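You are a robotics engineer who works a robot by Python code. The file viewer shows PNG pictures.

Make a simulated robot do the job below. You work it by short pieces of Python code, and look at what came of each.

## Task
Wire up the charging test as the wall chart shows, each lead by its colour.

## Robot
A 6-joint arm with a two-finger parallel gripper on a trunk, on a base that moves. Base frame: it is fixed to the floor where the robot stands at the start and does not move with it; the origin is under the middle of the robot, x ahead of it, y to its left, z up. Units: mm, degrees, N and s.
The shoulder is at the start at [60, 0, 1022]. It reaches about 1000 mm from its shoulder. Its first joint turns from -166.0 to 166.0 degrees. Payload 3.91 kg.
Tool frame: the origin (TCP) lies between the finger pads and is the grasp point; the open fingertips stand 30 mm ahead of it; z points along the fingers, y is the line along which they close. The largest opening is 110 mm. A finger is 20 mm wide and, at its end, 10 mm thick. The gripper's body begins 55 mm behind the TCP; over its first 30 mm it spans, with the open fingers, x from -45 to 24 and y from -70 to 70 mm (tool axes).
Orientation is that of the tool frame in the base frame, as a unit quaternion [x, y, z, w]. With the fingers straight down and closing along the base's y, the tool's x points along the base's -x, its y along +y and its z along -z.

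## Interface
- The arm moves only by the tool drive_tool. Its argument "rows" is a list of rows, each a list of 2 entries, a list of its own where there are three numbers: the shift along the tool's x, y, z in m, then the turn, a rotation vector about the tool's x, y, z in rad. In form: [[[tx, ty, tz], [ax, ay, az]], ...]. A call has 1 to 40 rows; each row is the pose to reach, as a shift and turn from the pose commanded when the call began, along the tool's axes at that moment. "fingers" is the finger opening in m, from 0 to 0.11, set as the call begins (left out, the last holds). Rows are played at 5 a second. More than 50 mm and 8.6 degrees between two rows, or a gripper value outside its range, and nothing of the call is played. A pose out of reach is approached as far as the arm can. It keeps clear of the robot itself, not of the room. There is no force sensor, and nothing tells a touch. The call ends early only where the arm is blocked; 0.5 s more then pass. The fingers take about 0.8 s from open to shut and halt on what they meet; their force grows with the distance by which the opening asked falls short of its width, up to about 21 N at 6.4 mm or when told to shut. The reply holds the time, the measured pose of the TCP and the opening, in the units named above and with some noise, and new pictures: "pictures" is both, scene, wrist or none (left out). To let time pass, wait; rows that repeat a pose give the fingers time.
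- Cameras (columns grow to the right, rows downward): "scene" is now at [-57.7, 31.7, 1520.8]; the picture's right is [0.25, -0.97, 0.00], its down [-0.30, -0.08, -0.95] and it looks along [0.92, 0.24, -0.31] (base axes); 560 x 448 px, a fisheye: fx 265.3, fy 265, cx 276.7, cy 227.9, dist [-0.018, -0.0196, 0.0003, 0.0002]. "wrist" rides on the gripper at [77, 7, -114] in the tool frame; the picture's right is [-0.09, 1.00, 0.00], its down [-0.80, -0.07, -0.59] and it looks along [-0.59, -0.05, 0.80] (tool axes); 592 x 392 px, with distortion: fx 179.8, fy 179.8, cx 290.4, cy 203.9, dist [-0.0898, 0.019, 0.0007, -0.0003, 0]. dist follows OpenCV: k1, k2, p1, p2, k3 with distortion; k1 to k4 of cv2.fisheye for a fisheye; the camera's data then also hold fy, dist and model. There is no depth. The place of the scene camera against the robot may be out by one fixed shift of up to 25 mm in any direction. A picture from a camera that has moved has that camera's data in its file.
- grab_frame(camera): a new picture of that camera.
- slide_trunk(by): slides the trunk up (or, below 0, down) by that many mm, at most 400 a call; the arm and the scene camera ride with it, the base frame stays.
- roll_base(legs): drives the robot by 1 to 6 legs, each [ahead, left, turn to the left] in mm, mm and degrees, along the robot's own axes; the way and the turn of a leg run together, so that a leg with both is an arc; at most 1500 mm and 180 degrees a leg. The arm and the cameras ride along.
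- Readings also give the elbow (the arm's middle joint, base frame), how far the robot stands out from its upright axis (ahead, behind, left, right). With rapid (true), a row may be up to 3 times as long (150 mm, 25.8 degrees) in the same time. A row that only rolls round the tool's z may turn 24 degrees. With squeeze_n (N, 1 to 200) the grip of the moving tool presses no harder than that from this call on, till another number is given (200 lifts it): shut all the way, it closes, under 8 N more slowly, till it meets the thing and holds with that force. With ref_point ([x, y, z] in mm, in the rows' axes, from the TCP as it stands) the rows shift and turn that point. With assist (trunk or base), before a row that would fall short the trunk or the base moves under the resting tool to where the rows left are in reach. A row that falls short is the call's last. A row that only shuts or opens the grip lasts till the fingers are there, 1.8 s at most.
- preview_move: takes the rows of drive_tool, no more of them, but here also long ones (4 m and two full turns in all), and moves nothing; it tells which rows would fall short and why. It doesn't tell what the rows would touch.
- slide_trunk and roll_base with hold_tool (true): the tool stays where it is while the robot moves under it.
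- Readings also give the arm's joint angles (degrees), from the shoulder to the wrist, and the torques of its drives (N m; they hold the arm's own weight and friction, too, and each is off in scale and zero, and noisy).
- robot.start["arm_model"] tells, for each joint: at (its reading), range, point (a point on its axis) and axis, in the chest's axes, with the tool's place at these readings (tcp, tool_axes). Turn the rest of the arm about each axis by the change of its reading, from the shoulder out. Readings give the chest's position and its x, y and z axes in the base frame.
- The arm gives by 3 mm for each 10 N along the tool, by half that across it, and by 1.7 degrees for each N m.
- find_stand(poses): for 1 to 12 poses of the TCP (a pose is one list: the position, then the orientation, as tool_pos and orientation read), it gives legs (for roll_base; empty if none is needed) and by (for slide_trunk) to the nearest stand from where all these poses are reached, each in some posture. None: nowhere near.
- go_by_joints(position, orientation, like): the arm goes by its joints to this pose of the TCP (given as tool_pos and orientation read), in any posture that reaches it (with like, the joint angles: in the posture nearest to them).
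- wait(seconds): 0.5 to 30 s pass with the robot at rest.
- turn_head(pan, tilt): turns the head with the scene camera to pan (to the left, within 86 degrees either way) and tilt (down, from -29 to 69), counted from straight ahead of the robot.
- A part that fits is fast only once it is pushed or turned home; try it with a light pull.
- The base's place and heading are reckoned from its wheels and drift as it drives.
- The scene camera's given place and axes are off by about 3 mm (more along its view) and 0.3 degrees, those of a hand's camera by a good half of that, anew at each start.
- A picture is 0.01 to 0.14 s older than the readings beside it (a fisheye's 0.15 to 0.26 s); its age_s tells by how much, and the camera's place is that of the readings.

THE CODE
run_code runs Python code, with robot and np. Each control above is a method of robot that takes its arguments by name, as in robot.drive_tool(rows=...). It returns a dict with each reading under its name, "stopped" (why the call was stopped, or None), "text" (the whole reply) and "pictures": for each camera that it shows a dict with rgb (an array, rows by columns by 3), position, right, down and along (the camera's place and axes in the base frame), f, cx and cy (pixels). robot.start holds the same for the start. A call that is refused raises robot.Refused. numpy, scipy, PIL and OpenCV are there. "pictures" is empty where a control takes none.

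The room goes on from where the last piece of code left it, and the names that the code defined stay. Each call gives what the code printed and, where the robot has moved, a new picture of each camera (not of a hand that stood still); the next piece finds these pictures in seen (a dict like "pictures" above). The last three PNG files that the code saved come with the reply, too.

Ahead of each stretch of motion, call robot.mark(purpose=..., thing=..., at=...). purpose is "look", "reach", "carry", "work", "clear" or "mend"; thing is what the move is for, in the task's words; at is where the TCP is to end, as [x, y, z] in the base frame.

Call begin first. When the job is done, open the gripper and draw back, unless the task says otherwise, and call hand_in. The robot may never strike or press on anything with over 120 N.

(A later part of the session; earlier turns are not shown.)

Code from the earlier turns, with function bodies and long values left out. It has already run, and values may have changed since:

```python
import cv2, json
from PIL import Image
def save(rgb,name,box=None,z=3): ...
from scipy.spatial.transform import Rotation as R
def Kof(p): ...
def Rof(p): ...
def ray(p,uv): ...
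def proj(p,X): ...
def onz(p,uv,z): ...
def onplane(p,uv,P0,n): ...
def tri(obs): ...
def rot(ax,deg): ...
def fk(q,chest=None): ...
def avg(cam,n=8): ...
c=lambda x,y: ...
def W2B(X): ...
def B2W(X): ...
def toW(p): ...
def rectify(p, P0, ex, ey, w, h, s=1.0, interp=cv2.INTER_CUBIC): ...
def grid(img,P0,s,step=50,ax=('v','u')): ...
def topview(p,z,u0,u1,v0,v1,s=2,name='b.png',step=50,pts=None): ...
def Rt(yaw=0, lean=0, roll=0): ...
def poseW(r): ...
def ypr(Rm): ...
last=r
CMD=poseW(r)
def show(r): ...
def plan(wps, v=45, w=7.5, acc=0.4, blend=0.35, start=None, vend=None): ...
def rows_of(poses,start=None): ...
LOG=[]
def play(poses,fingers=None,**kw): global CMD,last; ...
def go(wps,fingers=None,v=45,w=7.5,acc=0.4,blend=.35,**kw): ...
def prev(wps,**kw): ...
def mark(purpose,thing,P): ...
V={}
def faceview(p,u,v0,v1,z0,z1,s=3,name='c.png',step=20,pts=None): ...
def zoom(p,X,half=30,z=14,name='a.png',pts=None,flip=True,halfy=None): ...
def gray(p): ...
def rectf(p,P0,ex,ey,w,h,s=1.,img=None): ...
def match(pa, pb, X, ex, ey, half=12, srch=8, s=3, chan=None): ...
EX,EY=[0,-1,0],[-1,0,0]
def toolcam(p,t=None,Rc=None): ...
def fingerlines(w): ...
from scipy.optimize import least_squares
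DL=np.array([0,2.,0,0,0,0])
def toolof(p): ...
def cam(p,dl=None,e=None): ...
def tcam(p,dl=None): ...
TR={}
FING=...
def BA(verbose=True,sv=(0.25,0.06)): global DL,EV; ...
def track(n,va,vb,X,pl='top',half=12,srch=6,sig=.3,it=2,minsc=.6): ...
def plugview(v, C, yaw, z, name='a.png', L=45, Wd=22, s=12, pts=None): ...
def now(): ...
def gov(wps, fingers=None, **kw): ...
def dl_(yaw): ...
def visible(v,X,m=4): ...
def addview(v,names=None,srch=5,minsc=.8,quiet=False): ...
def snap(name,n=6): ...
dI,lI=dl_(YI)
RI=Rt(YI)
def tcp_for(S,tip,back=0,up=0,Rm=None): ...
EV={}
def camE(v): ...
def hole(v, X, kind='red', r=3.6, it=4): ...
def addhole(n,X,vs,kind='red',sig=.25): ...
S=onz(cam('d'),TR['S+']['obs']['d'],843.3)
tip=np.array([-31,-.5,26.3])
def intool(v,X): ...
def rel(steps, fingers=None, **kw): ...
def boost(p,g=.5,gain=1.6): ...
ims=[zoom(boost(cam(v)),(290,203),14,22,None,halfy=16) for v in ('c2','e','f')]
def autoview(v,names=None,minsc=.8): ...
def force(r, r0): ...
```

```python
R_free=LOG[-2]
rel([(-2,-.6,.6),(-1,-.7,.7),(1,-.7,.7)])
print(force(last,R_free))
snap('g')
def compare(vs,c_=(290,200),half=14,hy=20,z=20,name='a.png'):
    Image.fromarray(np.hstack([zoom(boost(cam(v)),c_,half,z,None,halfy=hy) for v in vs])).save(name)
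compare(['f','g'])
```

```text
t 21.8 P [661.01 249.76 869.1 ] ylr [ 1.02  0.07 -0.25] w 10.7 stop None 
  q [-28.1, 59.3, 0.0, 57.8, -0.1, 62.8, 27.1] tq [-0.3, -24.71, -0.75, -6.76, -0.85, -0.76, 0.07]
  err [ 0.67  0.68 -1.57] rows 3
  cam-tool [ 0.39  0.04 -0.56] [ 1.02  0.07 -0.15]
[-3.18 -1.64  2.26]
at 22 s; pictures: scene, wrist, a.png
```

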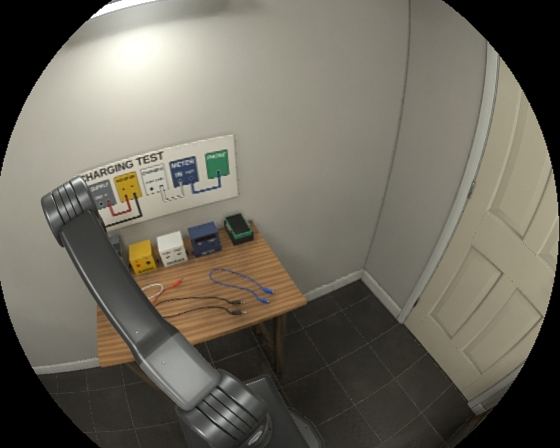

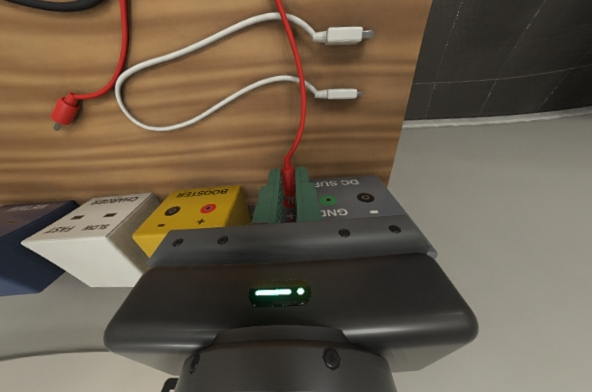

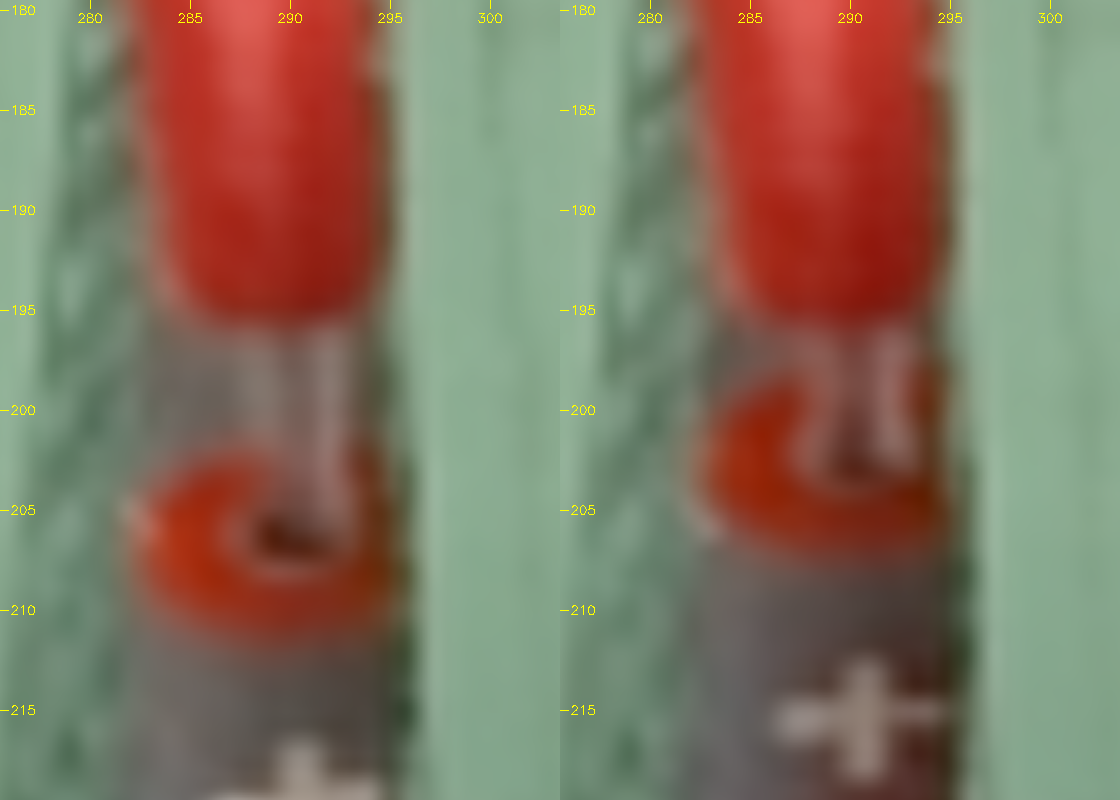

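```python
autoview('g'); BA(False,sv=(.8,.1)); print('S+',intool('g',TR['S+']['X']),'true-cmd',toolof(V['g'])[0]+EV['g'][:3]-CMD[0])
rel([(4,0,0),(8,0,0),(11.5,0,0),(13.5,0,0)])
print(force(last,R_free))
snap('h'); autoview('h'); BA(False,sv=(.8,.1)); print('S+',intool('h',TR['S+']['X']),'true-cmd',toolof(V['h'])[0]+EV['h'][:3]-CMD[0])
compare(['g','h'],(290,185),18,32,14)
```

```text
DL [-0.47  1.55 -0.17 -0.12 -0.05 -0.01] sd [0.52 0.52 0.72 0.15 0.15 0.15] cost 20.6
S+ [-27.91  -0.2   29.36] true-cmd [ 0.09 -0.55  0.21]
t 23.0 P [670.56 248.   871.5 ] ylr [ 1.02 -0.56  0.12] w 10.7 stop None 
  q [-27.5, 60.7, 0.0, 54.6, 0.3, 65.1, 26.4] tq [0.01, -25.01, -0.7, -9.2, -1.2, -1.6, 0.1]
  err [-3.28 -1.29  0.83] rows 4
  cam-tool [-2.22 -1.09  0.43] [ 0.97 -0.44  0.15]
[-7.   -2.55  1.53]
DL [-0.49  1.54 -0.15 -0.12 -0.05 -0.01] sd [0.52 0.5  0.72 0.15 0.15 0.14] cost 54.2
S+ [-19.69   0.37  32.85] true-cmd [-2.33 -0.87  0.8 ]
at 23 s; pictures: scene, wrist, a.png
```

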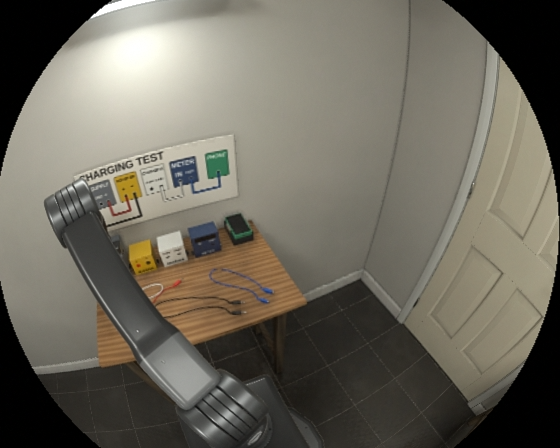

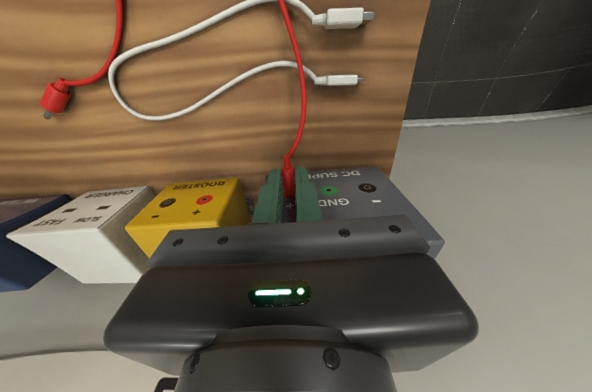

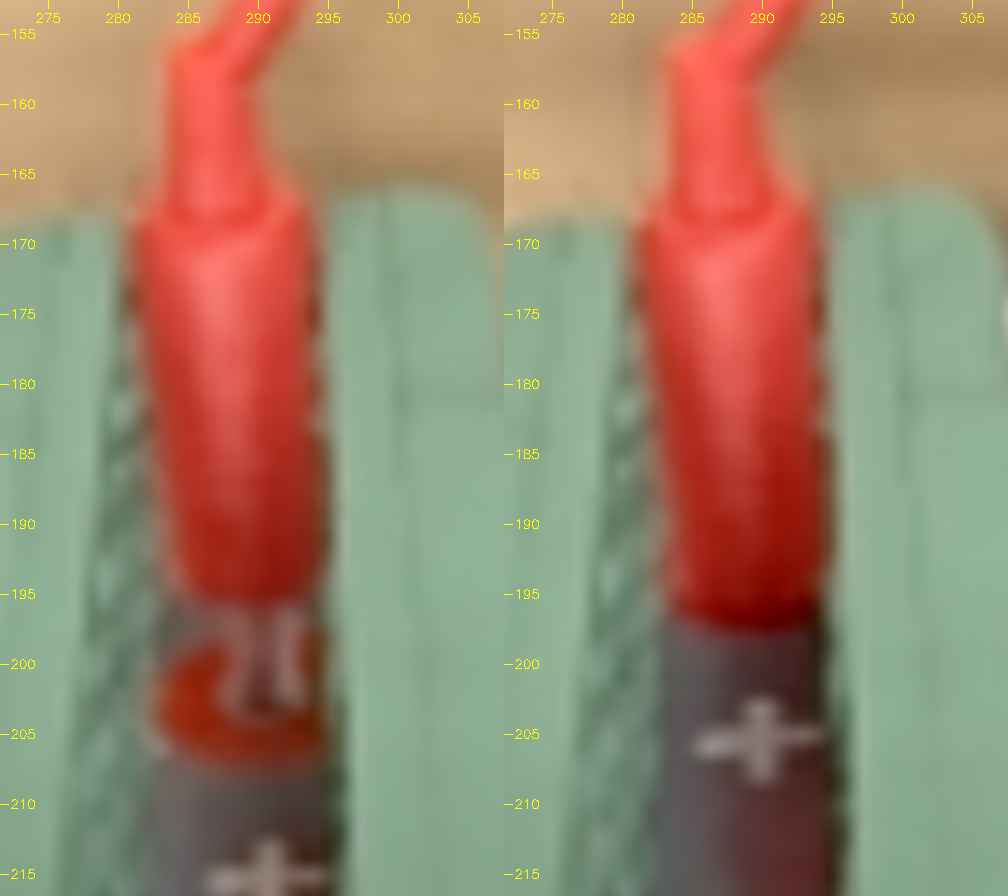

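```python
for v in 'fgh': TR['S+']['obs'].pop(v,None)
TR['S+']['dead']=True
BA(False,sv=(.8,.1)); print('S+',TR['S+']['X'],[intool(v,TR['S+']['X']) for v in 'efgh'])
def pnp(v,names=None,prior=(1.0,.12),store=True):
    # pose of view v from the known features
    ns=[n for n in TR if v in TR[n]['obs'] and (not names or n in names)]
    X=np.array([TR[n]['X'] for n in ns]); U=np.array([TR[n]['obs'][v] for n in ns])
    f=lambda e:np.r_[((proj(cam(v,DL,e),X)-U)/.2).ravel(),e[:3]/prior[0],e[3:]/prior[1]]
    so=least_squares(f,np.zeros(6),loss='soft_l1'); EV[v]=so.x
    if not store:
        for n in ns: del TR[n]['obs'][v]
    return so.x,len(ns),round(float(np.sqrt(np.mean(so.fun[:-6]**2))*.2),2)
def check(name,S,store=False):
    snap(name); autoview(name); e,n,rms=pnp(name,store=store)
    print(name,'socket in tool',intool(name,S),'true-cmd',toolof(V[name])[0]+e[:3]-CMD[0],'n',n,'rms',rms,'F',force(last,R_free))
rel([(2,0,0)]); check('i',TR['S+']['X'])
rel([(-3,0,0),(-5.5,0,0)]); check('j',TR['S+']['X'])
compare(['h','i','j'],(290,185),18,32,14)
```

```text
DL [-0.5   1.54 -0.15 -0.12 -0.05 -0.01] sd [0.52 0.5  0.72 0.15 0.15 0.14] cost 11.6
S+ [686.68 248.38 843.15] [array([-34.22,   0.94,  25.68]), array([-30.13,  -1.15,  26.57]), array([-26.21,  -0.59,  27.69]), array([-15.38,  -0.4 ,  28.24])]
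t 23.4 P [670.69 248.06 871.6 ] ylr [ 1.02 -0.81  0.05] w 10.7 stop None 
  q [-27.4, 60.9, 0.0, 54.3, 0.4, 65.5, 26.4] tq [0.15, -26.69, -0.74, -11.37, -1.5, -2.54, 0.07]
  err [-5.15 -1.26  0.93] rows 1
  cam-tool [-4.36 -0.98  0.94] [ 0.91 -0.82  0.02]
i socket in tool [-15.29  -0.4   28.18] true-cmd [-4.29 -0.93  0.74] n 15 rms 0.06 F [-10.77  -3.87   0.18]
t 24.0 P [670.46 248.04 871.5 ] ylr [ 0.88 -0.45  0.09] w 10.7 stop None 
  q [-27.5, 60.5, 0.0, 55.0, 0.2, 64.7, 26.6] tq [-1.83, -26.11, -0.84, -7.19, -0.5, -0.63, 0.08]
  err [ 0.12 -1.19  0.83] rows 2
  cam-tool [ 1.47 -0.34  1.25] [ 0.95 -0.36  0.08]
j socket in tool [-15.33  -0.43  28.16] true-cmd [ 1.12 -0.75  0.71] n 15 rms 0.08 F [-1.46 -3.35 -0.11]
at 24 s; pictures: scene, wrist, a.png
```

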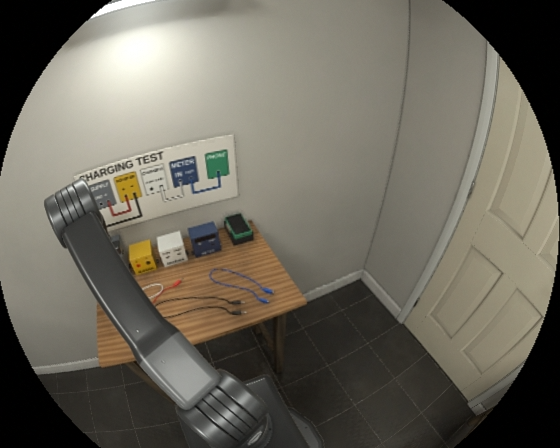

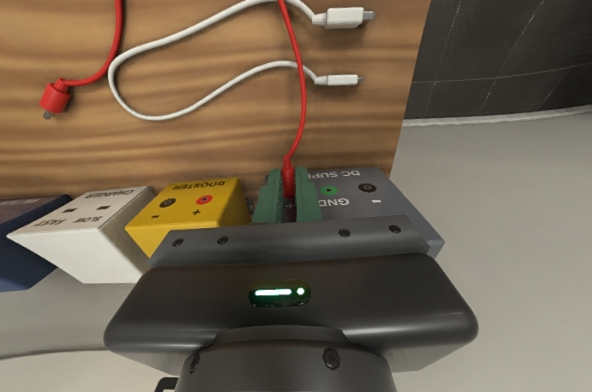

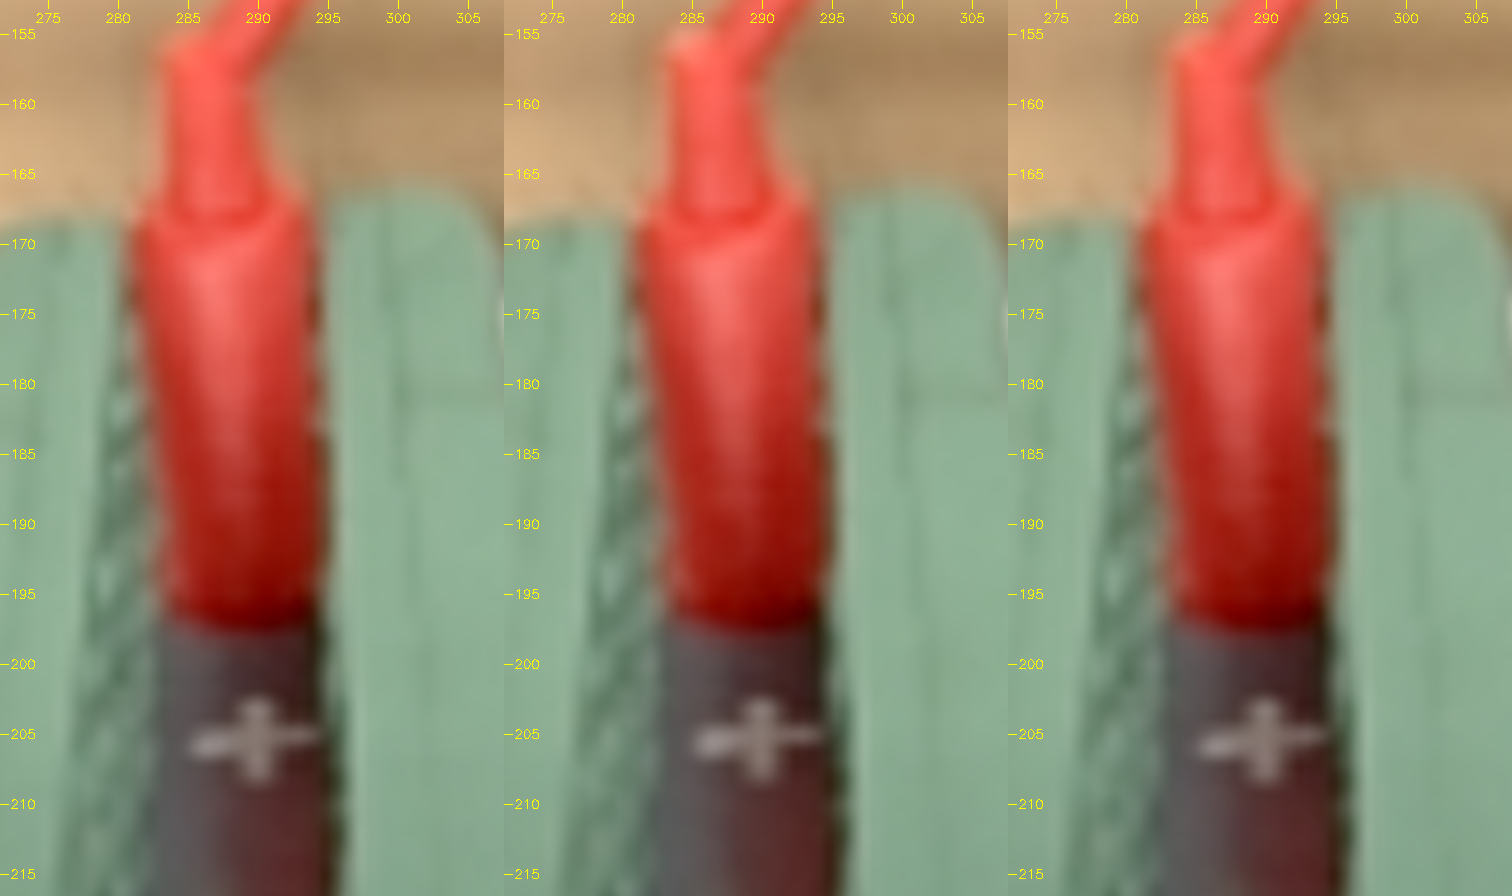

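```python
ZT=799.; ZB=804.5
Image.fromarray(np.vstack([plugview(camE(v),[590,31],-62,ZB,None) for v in 'dj'])).save('a.png')
P3=toW(avg('scene',4)); topview(P3,790,300,760,-380,380,1.7,'b.png');
```

```text
at 24 s; pictures: a.png, b.png
```

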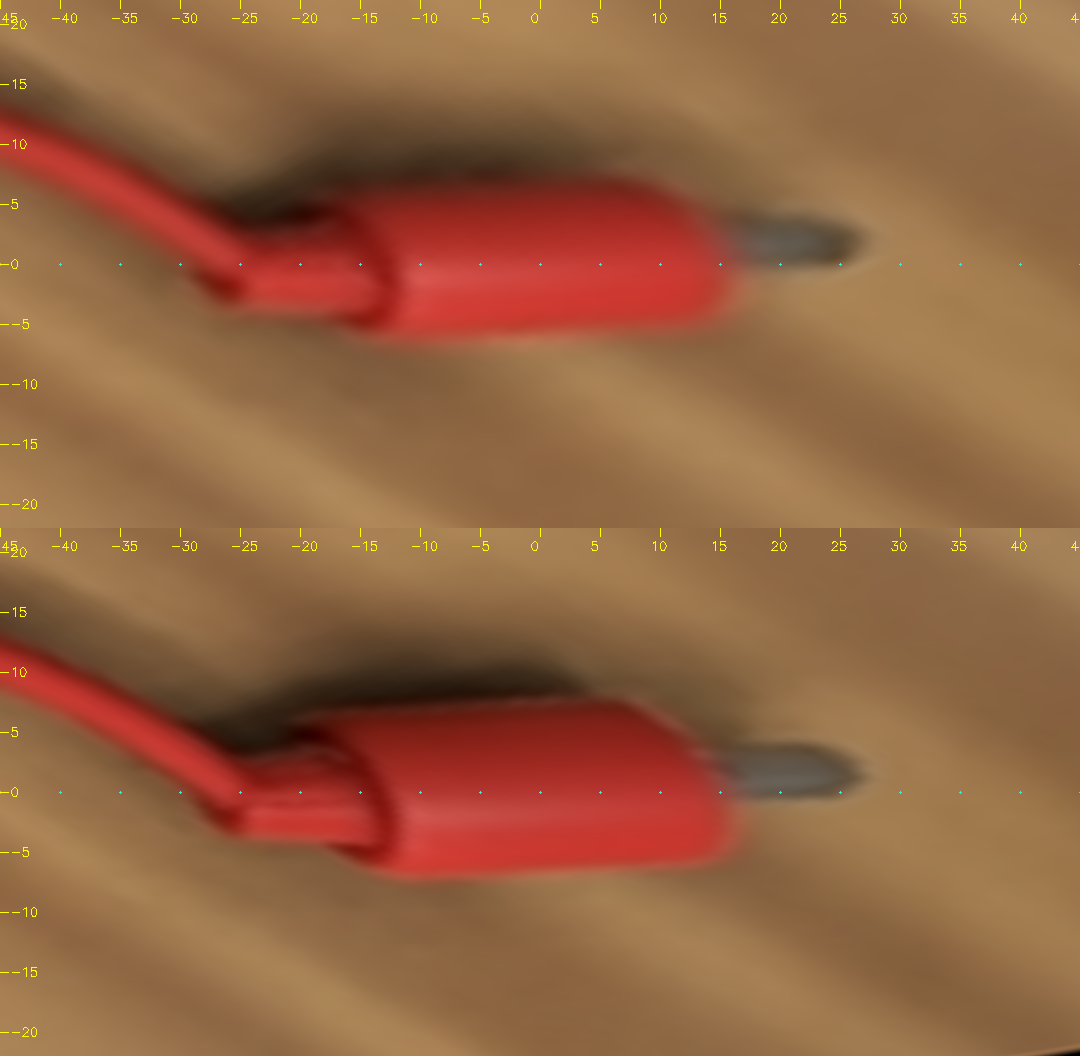

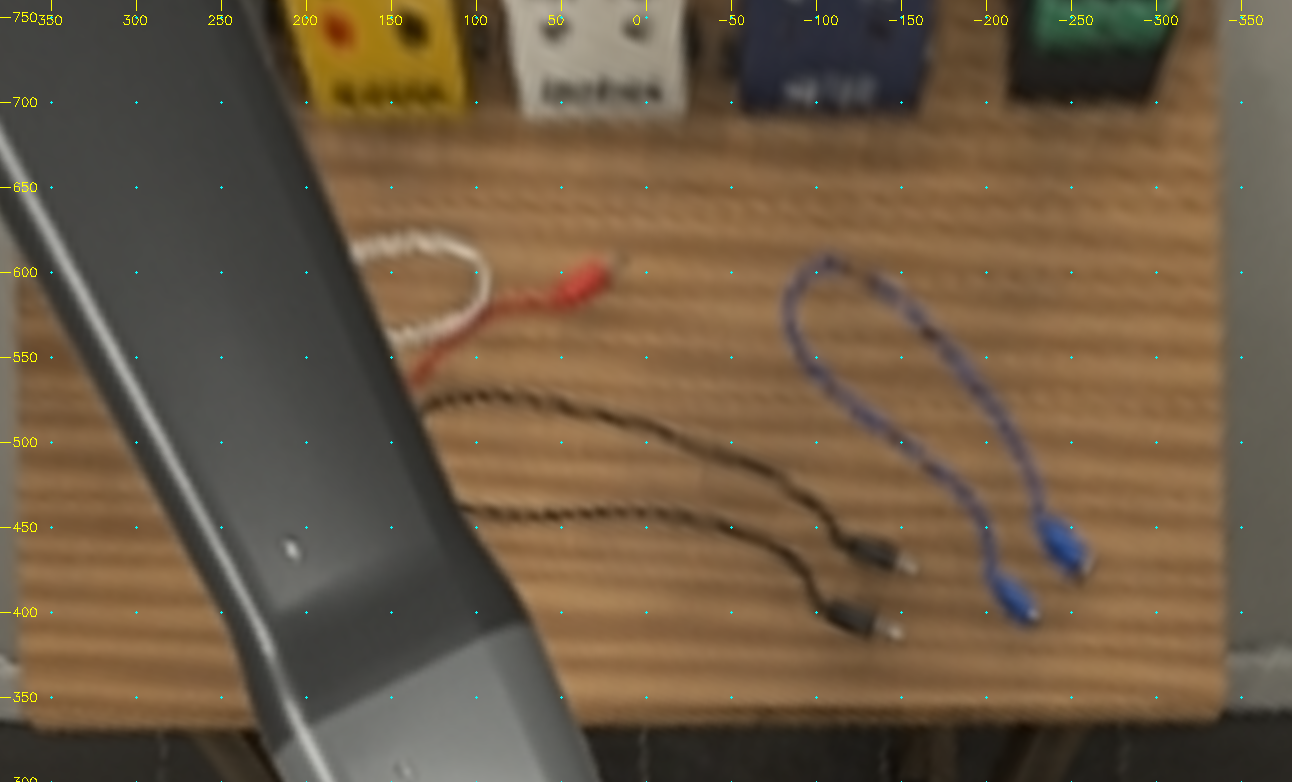

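```python
ims=[zoom(cam(v),X,36,11,None,halfy=20) for v in ('d','e','j') for X in ([558,299,808],[600,299,806])]
Image.fromarray(np.vstack([np.hstack(ims[i:i+2]) for i in (0,2,4)])).save('a.png')
ims=[plugview(camE(v),C_,90,z_,None,L=35,Wd=15,s=11) for v in ('a','d','j') for C_,z_ in (([558,299],807),([600,299],805.5))]
Image.fromarray(np.vstack([np.hstack(ims[i:i+2]) for i in (0,2,4)])).save('b.png')
```

```text
at 24 s; pictures: a.png, b.png
```

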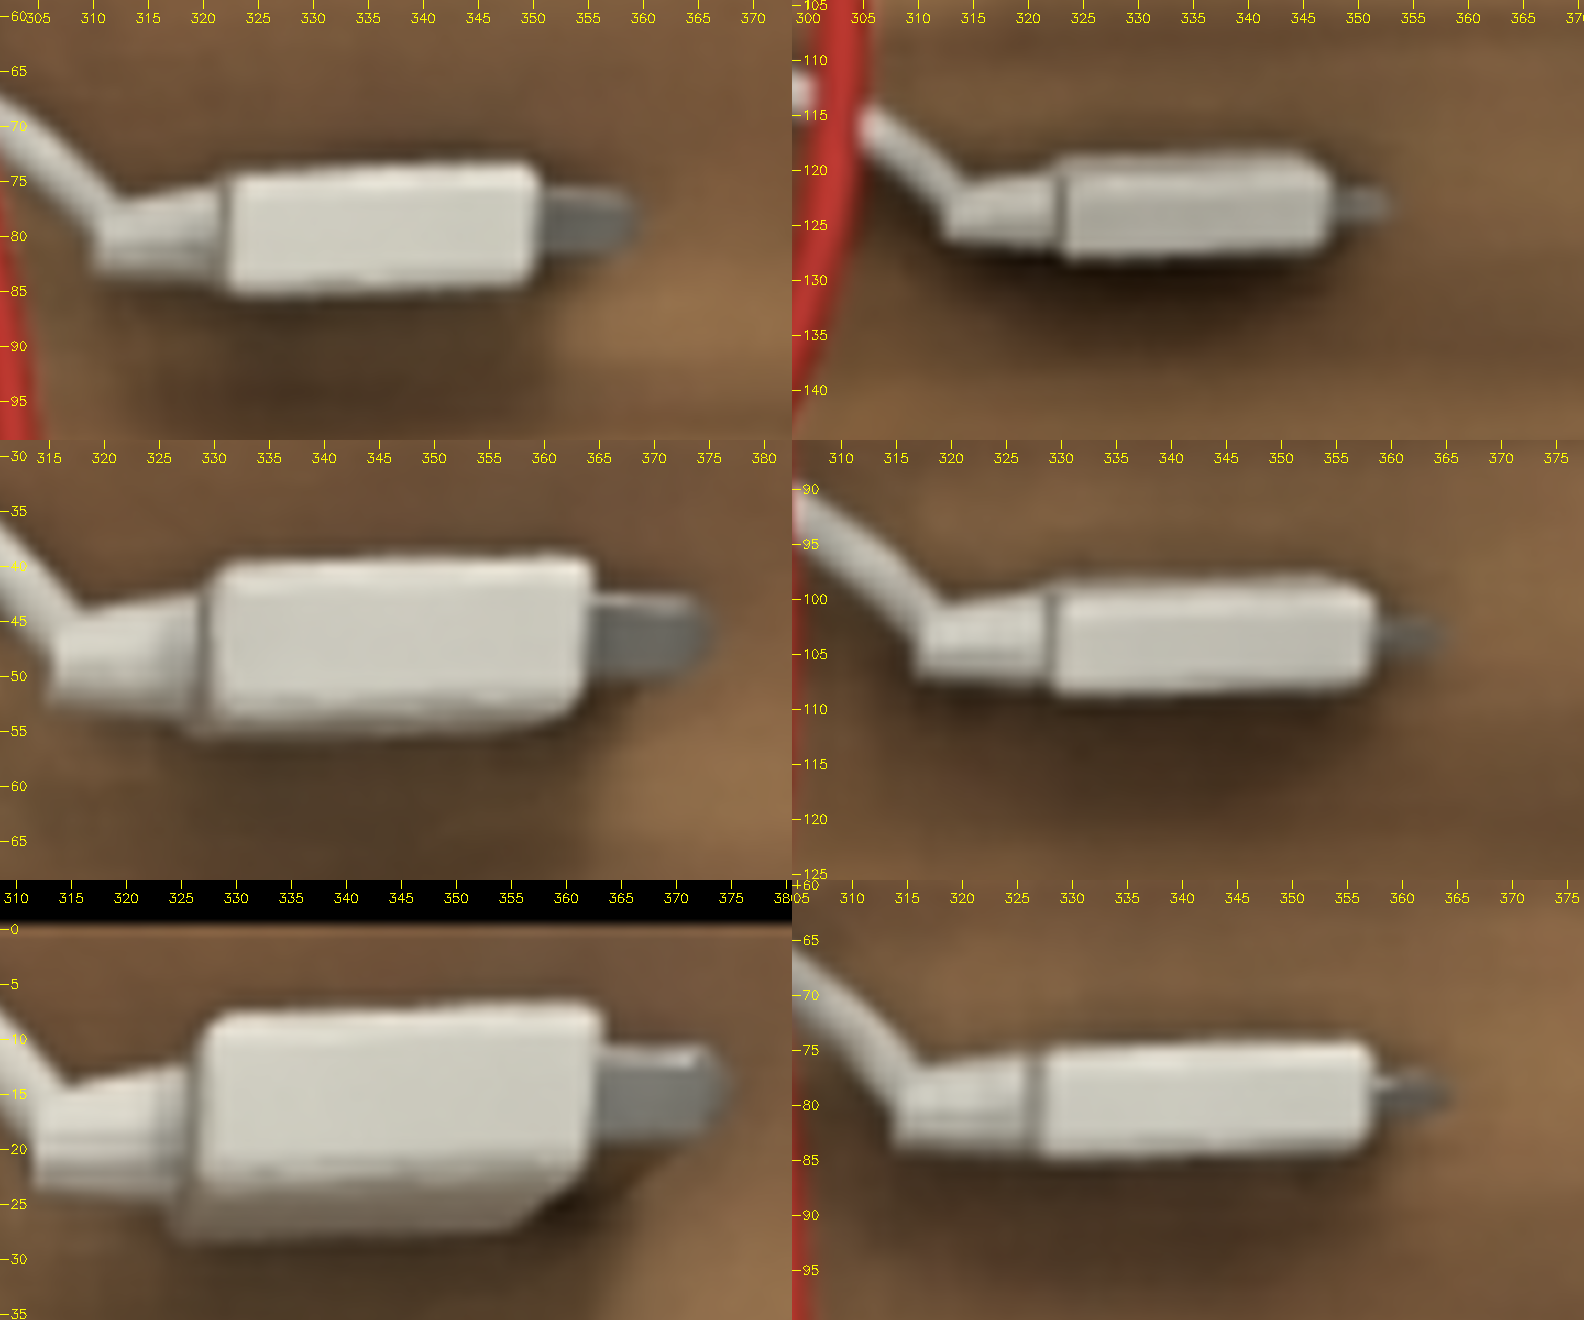

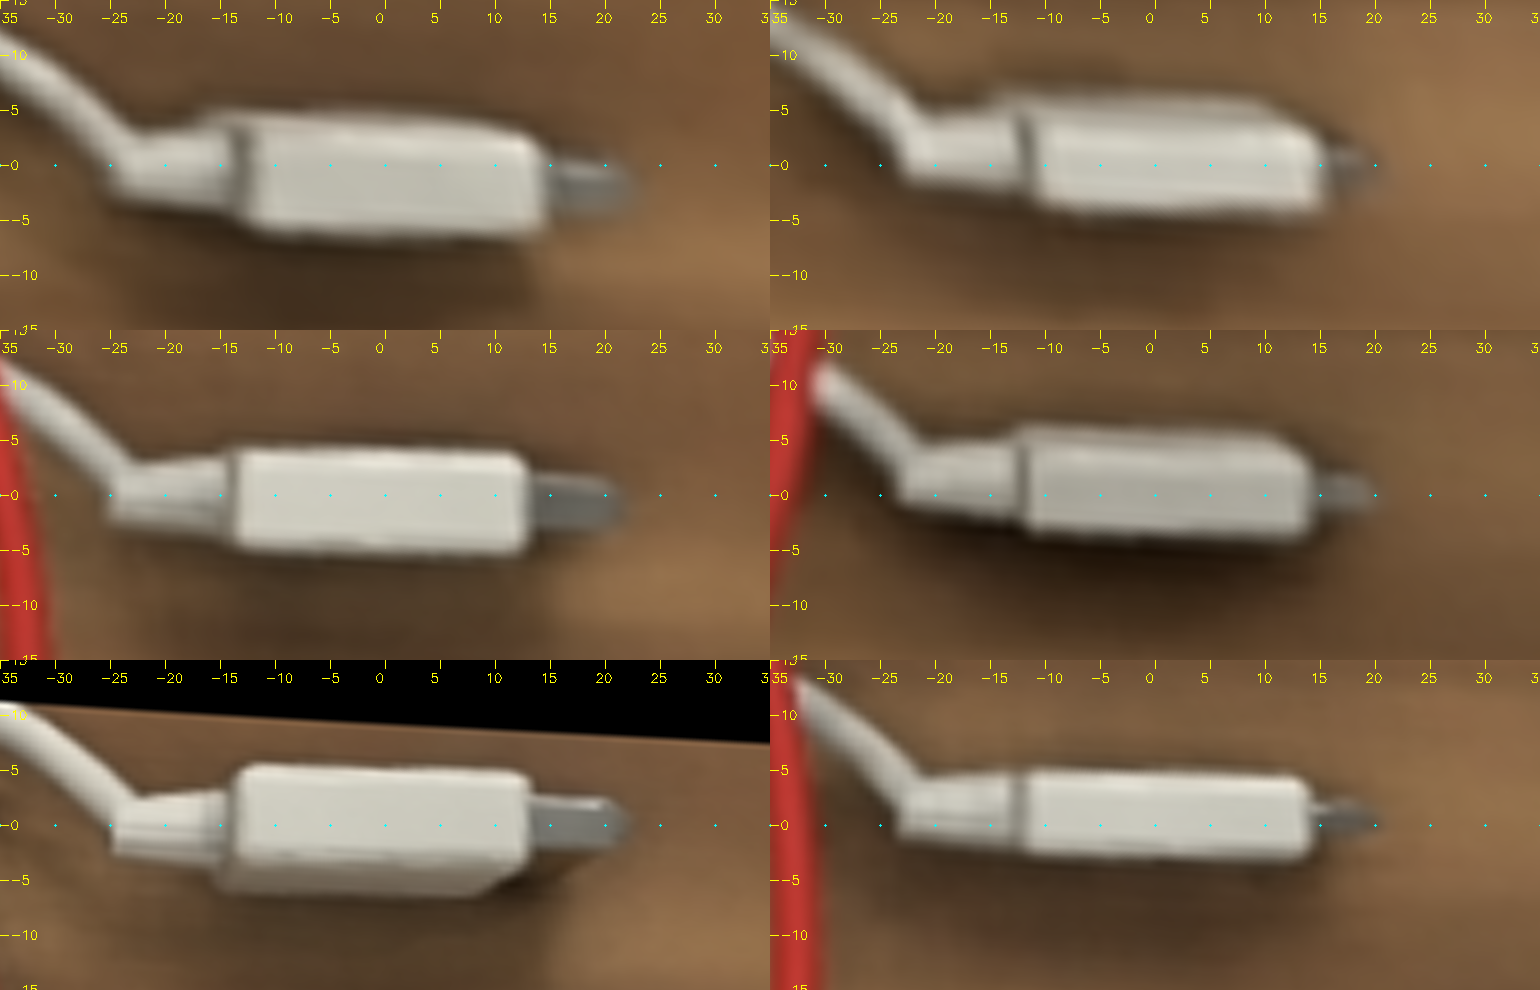

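```python
OFF=np.array([0.6,-0.5,0.2])   # model frame minus commanded
def gom(wps,fingers=None,pre=None,off=None,**kw):
    o=OFF if off is None else off
    pl={k:kw.pop(k) for k in ('v','w','acc','blend') if k in kw}
    poses=plan([(np.array(a,float)-o,b) for a,b in wps],**pl)
    return play(([CMD] if pre else [])+poses,fingers,**kw)
def here(): return CMD[0]+OFF
def release(w=26,thing='plug'):
    P0,R0=CMD; play([(P0,R0)],fingers=w)
d,l=dl_(-62); C=np.array([590,31,ZB])-5*d+.2*l; yaw=-59.4
Pg=C+[0,0,26.5]
mark('clear','red plug in DC supply +',here()+[-8,0,30])
release(26)
mark('reach','red lead, second plug',Pg)
gom([(here()+[-6,0,36],RI),([610,140,900],Rt(-32)),(Pg+[0,4,45],Rt(yaw)),(Pg,Rt(yaw))],v=38)
snap('k'); autoview('k'); print(pnp('k'),'true-cmd',toolof(V['k'])[0]+EV['k'][:3]-CMD[0])
plugview(camE('k'),C,yaw,ZB,'a.png');
```

```text
t 25.0 P [670.54 250.06 871.1 ] ylr [ 0.88 -0.47 -0.02] w 25.7 stop None 
  q [-27.6, 60.5, 0.0, 55.0, 0.2, 64.7, 26.7] tq [0.51, -25.86, -0.89, -6.49, -0.82, 0.05, 0.07]
  err [0.2  0.83 0.43] rows 1
t 28.0 P [586.53  35.49 831.  ] ylr [-59.28  -0.04  -0.25] w 25.7 stop None 
  q [-10.6, 51.5, 0.0, 84.3, -0.1, 44.3, 70.1] tq [0.79, -22.12, -0.9, -3.82, -0.65, 0.02, 0.07]
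  err [-0.7  -0.52  0.2 ] rows 13
(array([ 2.32,  1.15, -1.56, -0.14,  0.13, -0.17]), 6, 4.22) true-cmd [ 1.25 -0.72 -2.2 ]
at 28 s; pictures: scene, wrist, a.png
```

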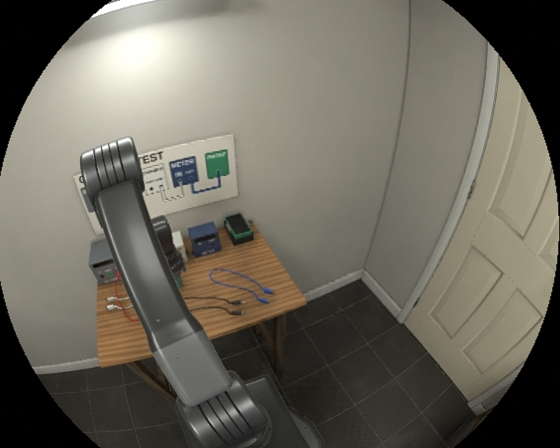

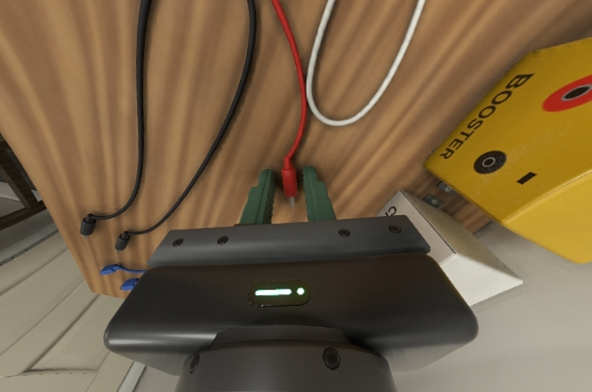

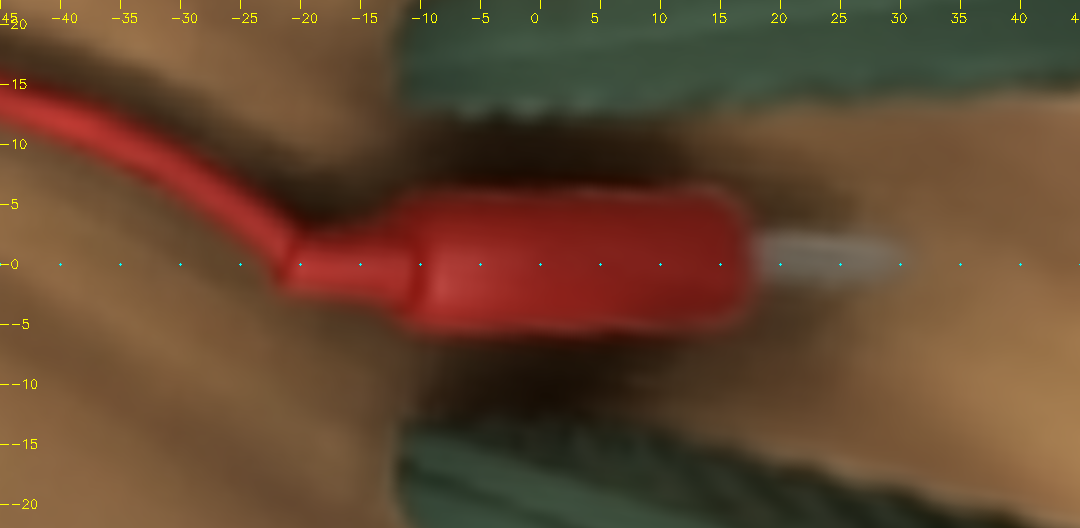

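```python
def resid(v): 
    return {n:np.round(proj(camE(v),t['X'])-t['obs'][v],1).tolist() for n,t in TR.items() if v in t['obs']}
EV['k']=np.zeros(6); print(resid('k'))
for n in ('wloop2','wb2'): TR[n]['dead']=True; TR[n]['obs'].pop('k',None)
TR['B+']['obs'].pop('k',None)
print(pnp('k'),resid('k'),'true-cmd',toolof(V['k'])[0]+EV['k'][:3]-CMD[0])
faceview(camE('k'),688,30,200,780,900,7,'c.png',step=10);
```

```text
{'boostm': [3.1, -0.6], 'TER': [2.4, -0.5], 'minus': [4.2, -0.8], 'B+': [-15.2, 6.4], 'wloop2': [1.1, -0.1], 'wb2': [1.8, 0.4]}
(array([ 0.96,  1.1 ,  0.21,  0.02, -0.04,  0.02]), 3, 0.03) {'boostm': [0.0, 0.0], 'TER': [0.1, 0.0], 'minus': [-0.0, -0.0]} true-cmd [-0.11 -0.77 -0.43]
at 28 s; pictures: c.png
```

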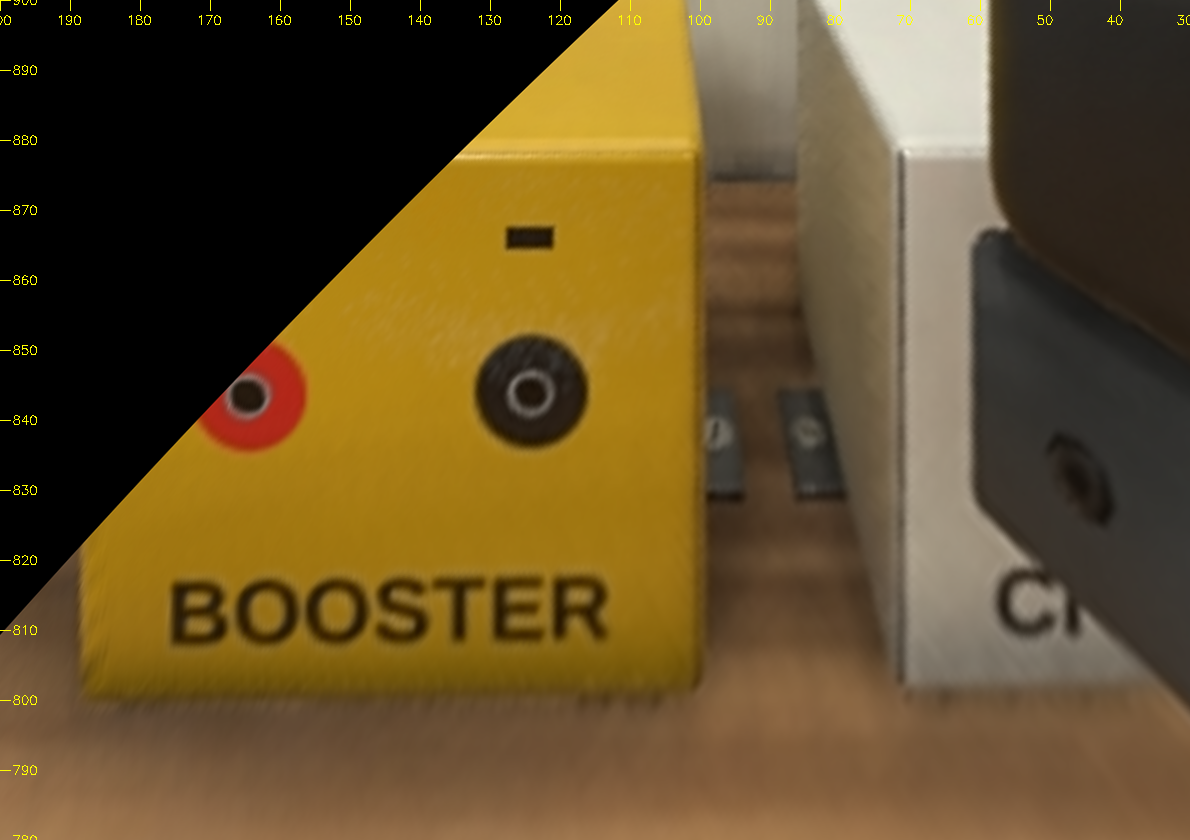

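```python
def woodmask(p):
    im=np.asarray(p['rgb']).astype(np.float32); r_,g_,b_=im[...,0],im[...,1],im[...,2]
    m=(r_>70)&(g_/r_>.62)&(g_/r_<.85)&(b_/r_>.33)&(b_/r_<.62)
    m[225:,140:435]=0
    return cv2.erode(m.astype(np.uint8),np.ones((13,13),np.uint8)).astype(np.float32)
def tabtex(p,z,u0=420,u1=680,v0=-150,v1=350,s=1):
    g=np.log(np.asarray(p['rgb']).astype(np.float32).mean(2)+1)
    A=rectf(p,[u1,v1,z],EX,EY,v1-v0,u1-u0,s,g); M=(rectf(p,[u1,v1,z],EX,EY,v1-v0,u1-u0,s,woodmask(p))>.99).astype(np.float32)
    gx,gy=np.meshgrid(np.arange(A.shape[1])/s,np.arange(A.shape[0])/s)
    c_=(np.stack([u1-gy,v1-gx,np.full_like(gx,z)],-1)-p['position'])@Rof(p); M*=(c_[...,2]>0)&(np.hypot(c_[...,0],c_[...,1])<2*c_[...,2])
    bl=lambda sg:cv2.GaussianBlur(A*M,(0,0),sg*s)/(cv2.GaussianBlur(M,(0,0),sg*s)+1e-6)
    return (bl(1.2)-bl(5))*M,M
def ncc(A,B):
    M=A[1]*B[1]; a_,b_=A[0]*M,B[0]*M; return (a_*b_).sum()/np.sqrt((a_*a_).sum()*(b_*b_).sum()+1e-12),M.sum()
BA(False,sv=(.8,.1))
zs=np.arange(795,806.1,1)
T={v:[tabtex(camE(v),z) for z in zs] for v in 'abcdek'}
import itertools
for v1_,v2_ in itertools.combinations('abcdek',2):
    sc=[ncc(T[v1_][i],T[v2_][i])[0] for i in range(len(zs))]; i=int(np.clip(np.argmax(sc),1,len(zs)-2)); a_,b_,c__=sc[i-1:i+2]
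    print(v1_,v2_,'z',round(zs[i]+.5*(a_-c__)/(a_-2*b_+c__),2),'ncc',round(b_,3),'curv',round((a_-2*b_+c__)*1000,1),ncc(T[v1_][i],T[v2_][i])[1])
```

```text
DL [-0.46  1.54 -0.21 -0.14 -0.05  0.01] sd [0.51 0.49 0.71 0.14 0.14 0.14] cost 12.6
code34:4: RuntimeWarning: divide by zero encountered in divide
  m=(r_>70)&(g_/r_>.62)&(g_/r_<.85)&(b_/r_>.33)&(b_/r_<.62)
a b z 798.56 ncc 0.934 curv -28.1 20569.0
a c z 798.29 ncc 0.917 curv -46.1 15762.0
a d z 800.42 ncc 0.953 curv -3.1 41338.0
a e z 798.71 ncc 0.927 curv -6.9 28809.0
a k z 801.19 ncc 0.925 curv -25.4 16848.0
b c z 797.57 ncc 0.975 curv -3.3 23177.0
b d z 797.53 ncc 0.934 curv -13.0 17686.0
b e z 798.8 ncc 0.942 curv -10.7 12689.0
b k z 796.24 ncc 0.949 curv -10.7 23342.0
c d z 797.41 ncc 0.929 curv -23.2 14527.0
c e z 796.76 ncc 0.929 curv -13.9 10756.0
c k z 795.8 ncc 0.953 curv -14.2 21365.0
d e z 796.84 ncc 0.959 curv -1.9 42155.0
d k z 796.94 ncc 0.935 curv -3.8 18320.0
e k z 796.32 ncc 0.96 curv -33.3 14917.0
at 28 s; pictures: none, as the robot has not moved
```

```python
import warnings; warnings.filterwarnings('ignore')
ZT=798.; U0,U1,V0,V1=340,680,-340,350; PS=34
MOS=None; TP={}
def tex(v): return tabtex(camE(v),ZT,U0,U1,V0,V1)
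def mosaic(vs):
    global MOS
    Ts={v:tex(v) for v in vs}; Ms=sum(t[1] for t in Ts.values()); A=sum(t[0] for t in Ts.values())/np.maximum(Ms,1)
    MOS=(A,(Ms>0).astype(np.float32),Ms); return Ts
def tabobs(v,T_=None,minn=1):
    A,M=T_ or tex(v); Tm,Mm,Ms=MOS
    M=cv2.erode(M*(Ms>=minn),np.ones((7,7),np.uint8)); gy,gx=np.gradient(Tm); out=[]
    for i in range(0,A.shape[0]-PS+1,PS):
        for j in range(0,A.shape[1]-PS+1,PS):
            sl=np.s_[i:i+PS,j:j+PS]; m=M[sl]>0
            if m.sum()<.5*PS*PS: continue
            a_,t_=A[sl][m],Tm[sl][m]; G=np.c_[gx[sl][m],gy[sl][m]]
            cc=(a_*t_).sum()/np.sqrt((a_*a_).sum()*(t_*t_).sum()+1e-12)
            if cc<.8: continue
            a_=a_*np.sqrt((t_*t_).sum()/(a_*a_).sum()); H=G.T@G
            dx,dy=-np.linalg.solve(H+.02*np.trace(H)*np.eye(2),G.T@(a_-t_))
            yy,xx=np.nonzero(m); X=np.array([U1-(i+PS/2+dy),V1-(j+PS/2+dx),ZT])
            w_,E_=np.linalg.eigh(H); sd=np.array([3.,.25])*np.array([1,1])   # along, across the grain
            L=(E_[::-1,:]/sd).T      # rows act on (du,dv) up to sign
            out.append(((i,j),proj(camE(v),X),L,np.array([U1-(i+PS/2),V1-(j+PS/2)])))
    TP[v]=out; return out
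def nrm(p,uv):
    q=dict(p); q['right'],q['down'],q['along']=np.eye(3); return ray(q,uv).reshape(-1,3)
KEY=list('abcdek')
def BA(verbose=False,sv=(.7,.1),iters=2):
    global DL,ZT
    for it in range(iters):
        vs=KEY; Ts=mosaic(vs)
        for v in vs: tabobs(v,Ts[v],2)
        names=[n for n in TR if sum(v in TR[n]['obs'] for v in vs)>1]
        idx={v:[(i,TR[n]['obs'][v],TR[n].get('sig',.3)*.6) for i,n in enumerate(names) if v in TR[n]['obs']] for v in vs}
        keys=sorted({o[0] for v in vs for o in TP[v]}); kk={k:i for i,k in enumerate(keys)}
        D={v:nrm(V[v],[o[1] for o in TP[v]]) for v in vs if TP[v]}; KI=np.array([kk[o[0]] for v in D for o in TP[v]]); LL=np.array([o[2] for v in D for o in TP[v]])
        HH=np.einsum('nki,nkj->nij',LL,LL); HS=np.zeros((len(keys),2,2)); np.add.at(HS,KI,HH); HI=np.linalg.inv(HS)
        nv=len(vs)
        def f(x):
            dl=x[:6];zt=x[6];E=x[7:7+6*nv].reshape(-1,6);X=x[7+6*nv:].reshape(-1,3); out=[dl[:3]/1.7,dl[3:]/.2,(E[:,:3]/sv[0]).ravel(),(E[:,3:]/sv[1]).ravel()]
            out.append(((proj(tcam('a',dl),[q[0] for q in FING])-[q[1] for q in FING])/.5).ravel()); Y=[]
            for k,v in enumerate(vs):
                p=cam(v,dl,E[k])
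                if idx[v]:
                    I=[t[0] for t in idx[v]]; out.append(((proj(p,X[I]).reshape(-1,2)-[t[1] for t in idx[v]])/np.array([t[2] for t in idx[v]])[:,None]).ravel())
                if v in D:
                    d=D[v]@Rof(p).T; Y.append(p['position'][:2]+d[:,:2]*((zt-p['position'][2])/d[:,2])[:,None])
            Y=np.vstack(Y); bs=np.zeros((len(keys),2)); np.add.at(bs,KI,np.einsum('nij,nj->ni',HH,Y)); Ym=np.einsum('nij,nj->ni',HI,bs)
            out.append(np.einsum('nij,nj->ni',LL,Y-Ym[KI]).ravel())
            return np.concatenate(out)
        x0=np.r_[DL,ZT,np.ravel([EV.get(v,np.zeros(6)) for v in vs]),np.ravel([TR[n]['X'] for n in names])]
        so=least_squares(f,x0,loss='soft_l1',f_scale=1.5,max_nfev=12); x=so.x; DL=x[:6]; ZT=x[6]
        sd=np.sqrt(np.diag(np.linalg.inv(so.jac.T@so.jac)))
        for k,v in enumerate(vs): EV[v]=x[7+6*k:13+6*k]
        X=x[7+6*nv:].reshape(-1,3);S_=sd[7+6*nv:].reshape(-1,3)
        for i,n in enumerate(names): TR[n]['X']=X[i]
    mosaic(KEY)
    print('DL',DL,'ZT',round(ZT,2),'sd',sd[:7],'cost',round(so.cost,1),'n',len(so.fun),'table rms',np.sqrt(np.mean(so.fun[-2*len(KI):].reshape(-1,2)**2,0)))
    for i,n in enumerate(names):
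        if verbose and any(n.startswith(t) for t in verbose): print(' ',n,X[i],'sd',S_[i],max(np.abs(proj(camE(v),X[i])-uv).max().round(1) for v,uv in TR[n]['obs'].items() if v in vs))
def pnp(v,prior=(1.0,.12),store=True):
    ns=[n for n in TR if v in TR[n]['obs']]
    X=np.array([TR[n]['X'] for n in ns]).reshape(-1,3); U=np.array([TR[n]['obs'][v] for n in ns]).reshape(-1,2); e=np.zeros(6); EV[v]=e
    for it in range(3):
        ob=tabobs(v) if (it or not ns) else []
        D=nrm(V[v],[o[1] for o in ob]) if ob else None; LL=np.array([o[2] for o in ob]); Y0=np.array([o[3] for o in ob])
        def f(e):
            p=cam(v,DL,e); out=[e[:3]/prior[0],e[3:]/prior[1]]
            if ns: out.append(((proj(p,X).reshape(-1,2)-U)/.18).ravel())
            if ob:
                d=D@Rof(p).T; Y=p['position'][:2]+d[:,:2]*((ZT-p['position'][2])/d[:,2])[:,None]; out.append(np.einsum('nij,nj->ni',LL,Y-Y0).ravel())
            return np.concatenate(out)
        so=least_squares(f,e,loss='cauchy',f_scale=2.); e=so.x; EV[v]=e
    bad=[n for n in ns if np.abs(proj(camE(v),TR[n]['X'])-TR[n]['obs'][v]).max()>.9]
    for n in bad: del TR[n]['obs'][v]
    return e,len(ns),len(ob),round(float(np.median(np.abs(so.fun[6:]))),2) if len(so.fun)>6 else None,bad
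import time; t0=time.time()
BA(['S','B','boostm','w','fast','slow','kink','red'],iters=3); print(time.time()-t0)
for v in 'abcdek': print(v,EV[v],'true-cmd',toolof(V[v])[0]+EV[v][:3]-V[v]['cmd'][0])
for v in ['c2','f','g','h']:
    if v=='c2': autoview(v)
    print(v,pnp(v),'S+',intool(v,TR['S+']['X']),'true-cmd',toolof(V[v])[0]+EV[v][:3]-V[v]['cmd'][0])
print('plug axis z in tool at grasp',intool('c2',[624.5,45,ZT+5.5]))
```

```text
DL [-0.58  1.51 -0.24 -0.11 -0.01 -0.05] ZT 798.88 sd [0.44 0.39 0.71 0.11 0.11 0.14 1.28] cost 19.1 n 518 table rms [0.04 0.3 ]
  redfar [623.78  45.35 806.52] sd [0.8  1.18 2.33] 0.3
  whiteloop [593.47  94.41 803.  ] sd [0.5  0.61 1.48] 0.2
  whitebend [614.21 123.68 801.87] sd [0.6  0.54 1.93] 0.2
  kink2 [580.46  56.1  806.71] sd [0.52 0.88 1.68] 0.1
  kink1 [620.91  63.89 805.72] sd [0.72 0.93 2.11] 0.1
  slow [688.54  44.8  845.06] sd [0.85 0.89 1.18] 0.1
  BOO [687.18 161.55 813.19] sd [0.83 0.51 1.25] 0.1
  boostm [687.78 124.45 844.44] sd [0.8  0.57 1.12] 0.0
  S+ [686.18 248.34 843.41] sd [1.12 0.56 1.42] 0.1
  SG [685.3  284.73 843.89] sd [1.28 0.73 1.59] 0.0
  B+ [686.88 164.11 844.03] sd [0.81 0.49 1.12] 0.1
  S- [684.33 320.68 844.26] sd [1.87 1.28 2.32] 0.1
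  fast [689.56   3.   842.71] sd [0.94 1.27 1.25] 0.1
  wA [558.07 299.89 812.77] sd [0.64 0.81 1.69] 0.2
  wC [600.13 299.66 808.6 ] sd [0.77 0.84 1.95] 0.2
  wloop2 [589.64  99.21 802.88] sd [0.55 1.71 2.34] 0.0
  wb2 [612.5  131.28 803.21] sd [1.11 2.62 4.16] 0.0
2.9112300872802734
a [-0.35 -0.15 -0.06 -0.    0.03 -0.  ] true-cmd [-0.58 -1.61  0.1 ]
b [-0.56 -0.09 -0.02  0.05  0.03  0.04] true-cmd [ 0.54 -1.13  0.03]
c [-0.23 -0.91  0.35 -0.04  0.04  0.05] true-cmd [ 0.93 -0.68  0.47]
d [-0.21  0.58  0.12 -0.01 -0.07 -0.04] true-cmd [-0.62  0.27  0.45]
e [ 0.81 -0.27 -0.55  0.03  0.   -0.06] true-cmd [-0.36 -1.5  -0.33]
k [ 0.76  0.87  0.11  0.01 -0.05  0.04] true-cmd [-0.31 -1.   -0.53]
c2 (array([-0.24, -0.92,  0.33, -0.02,  0.06,  0.03]), 4, 18, 0.05, []) S+ [174.05 121.54  -0.89] true-cmd [ 1.19 -0.63  0.04]
f (array([-1.77,  0.05,  0.15,  0.09, -0.02,  0.01]), 15, 32, 0.13, []) S+ [-30.19  -1.11  26.58] true-cmd [-3.31 -1.1   0.1 ]
g (array([-0.7 , -0.91,  1.1 ,  0.12,  0.04, -0.03]), 15, 30, 0.14, []) S+ [-26.23  -0.52  27.76] true-cmd [-0.32 -0.87  0.54]
h (array([-0.38,  0.23,  0.73,  0.02,  0.08, -0.03]), 15, 27, 0.18, []) S+ [-15.36  -0.39  28.15] true-cmd [-2.6  -0.86  1.16]
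plug axis z in tool at grasp [-0.77 -2.07 27.81]
at 28 s; pictures: none, as the robot has not moved
```

```python
ZS=843.9
def look(name,S=None,n=6):
    snap(name,n); autoview(name); o=pnp(name); off=toolof(V[name])[0]+EV[name][:3]-CMD[0]; V[name]['off']=off
    print(name,'pnp',o[1:],'model-cmd',off,'ylr',ypr(R.from_rotvec(np.radians(EV[name][3:])).as_matrix()@toolof(V[name])[1]),'' if S is None else ('socket in tool',intool(name,S)))
    return off
def toolpose(v):
    P,Rm=toolof(V[v]); ce=camE(v); t=tcam(v); Rm=Rof(ce)@Rof(t).T; return ce['position']-Rm@t['position'],Rm
def toolview(v,z,name='a.png',L=45,Wd=16,s=12,x0=-5,bst=True):
    # picture in the tool's plane z: nose (-x) to the right, +y up; ticks give -x
    p=tcam(v); p=boost(p) if bst else p
    im=rectify(p,[L+x0,Wd,z],[-1,0,0],[0,-1,0],2*L,2*Wd,s).copy()
    for k in range(-60,80,5):
        x=int((k+L+x0)*s); cv2.line(im,(x,0),(x,8),(255,255,0),1); cv2.putText(im,str(k),(x-10,22),0,.42,(255,255,0),1); cv2.circle(im,(x,int(Wd*s)),1,(0,0,255),-1)
    for k in range(-Wd//5*5,Wd+1,5):
        y=int((Wd-k)*s); cv2.line(im,(0,y),(8,y),(255,255,0),1); cv2.putText(im,str(k),(10,y+4),0,.42,(255,255,0),1)
    if name: Image.fromarray(im).save(name)
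    return im
mark('reach','red lead, second plug',Pg)
play([CMD],fingers=0)
look('k2'); Pk,Rk=toolpose('k2'); zax=intool('k2',[*(Pk-31*Rk[:,0])[:2],ZT+5.5]); print(zax)
Image.fromarray(np.vstack([toolview('c2',27.8,None),toolview('k2',zax[2],None)])).save('a.png')
```

```text
t 28.8 P [588.36  34.42 830.4 ] ylr [-59.28   0.    -0.36] w 10.6 stop None 
  q [-10.6, 51.5, 0.0, 84.2, -0.1, 44.4, 70.0] tq [0.24, -21.7, -0.79, -4.33, -0.62, 0.08, 0.07]
  err [ 1.13 -1.59 -0.4 ] rows 1
k2 pnp (4, 23, 0.06, ['B+']) model-cmd [-0.26 -1.43 -0.01] ylr [-59.27  -0.05  -0.29] 
[-31.01   0.13  26.4 ]
at 29 s; pictures: scene, wrist, a.png
```

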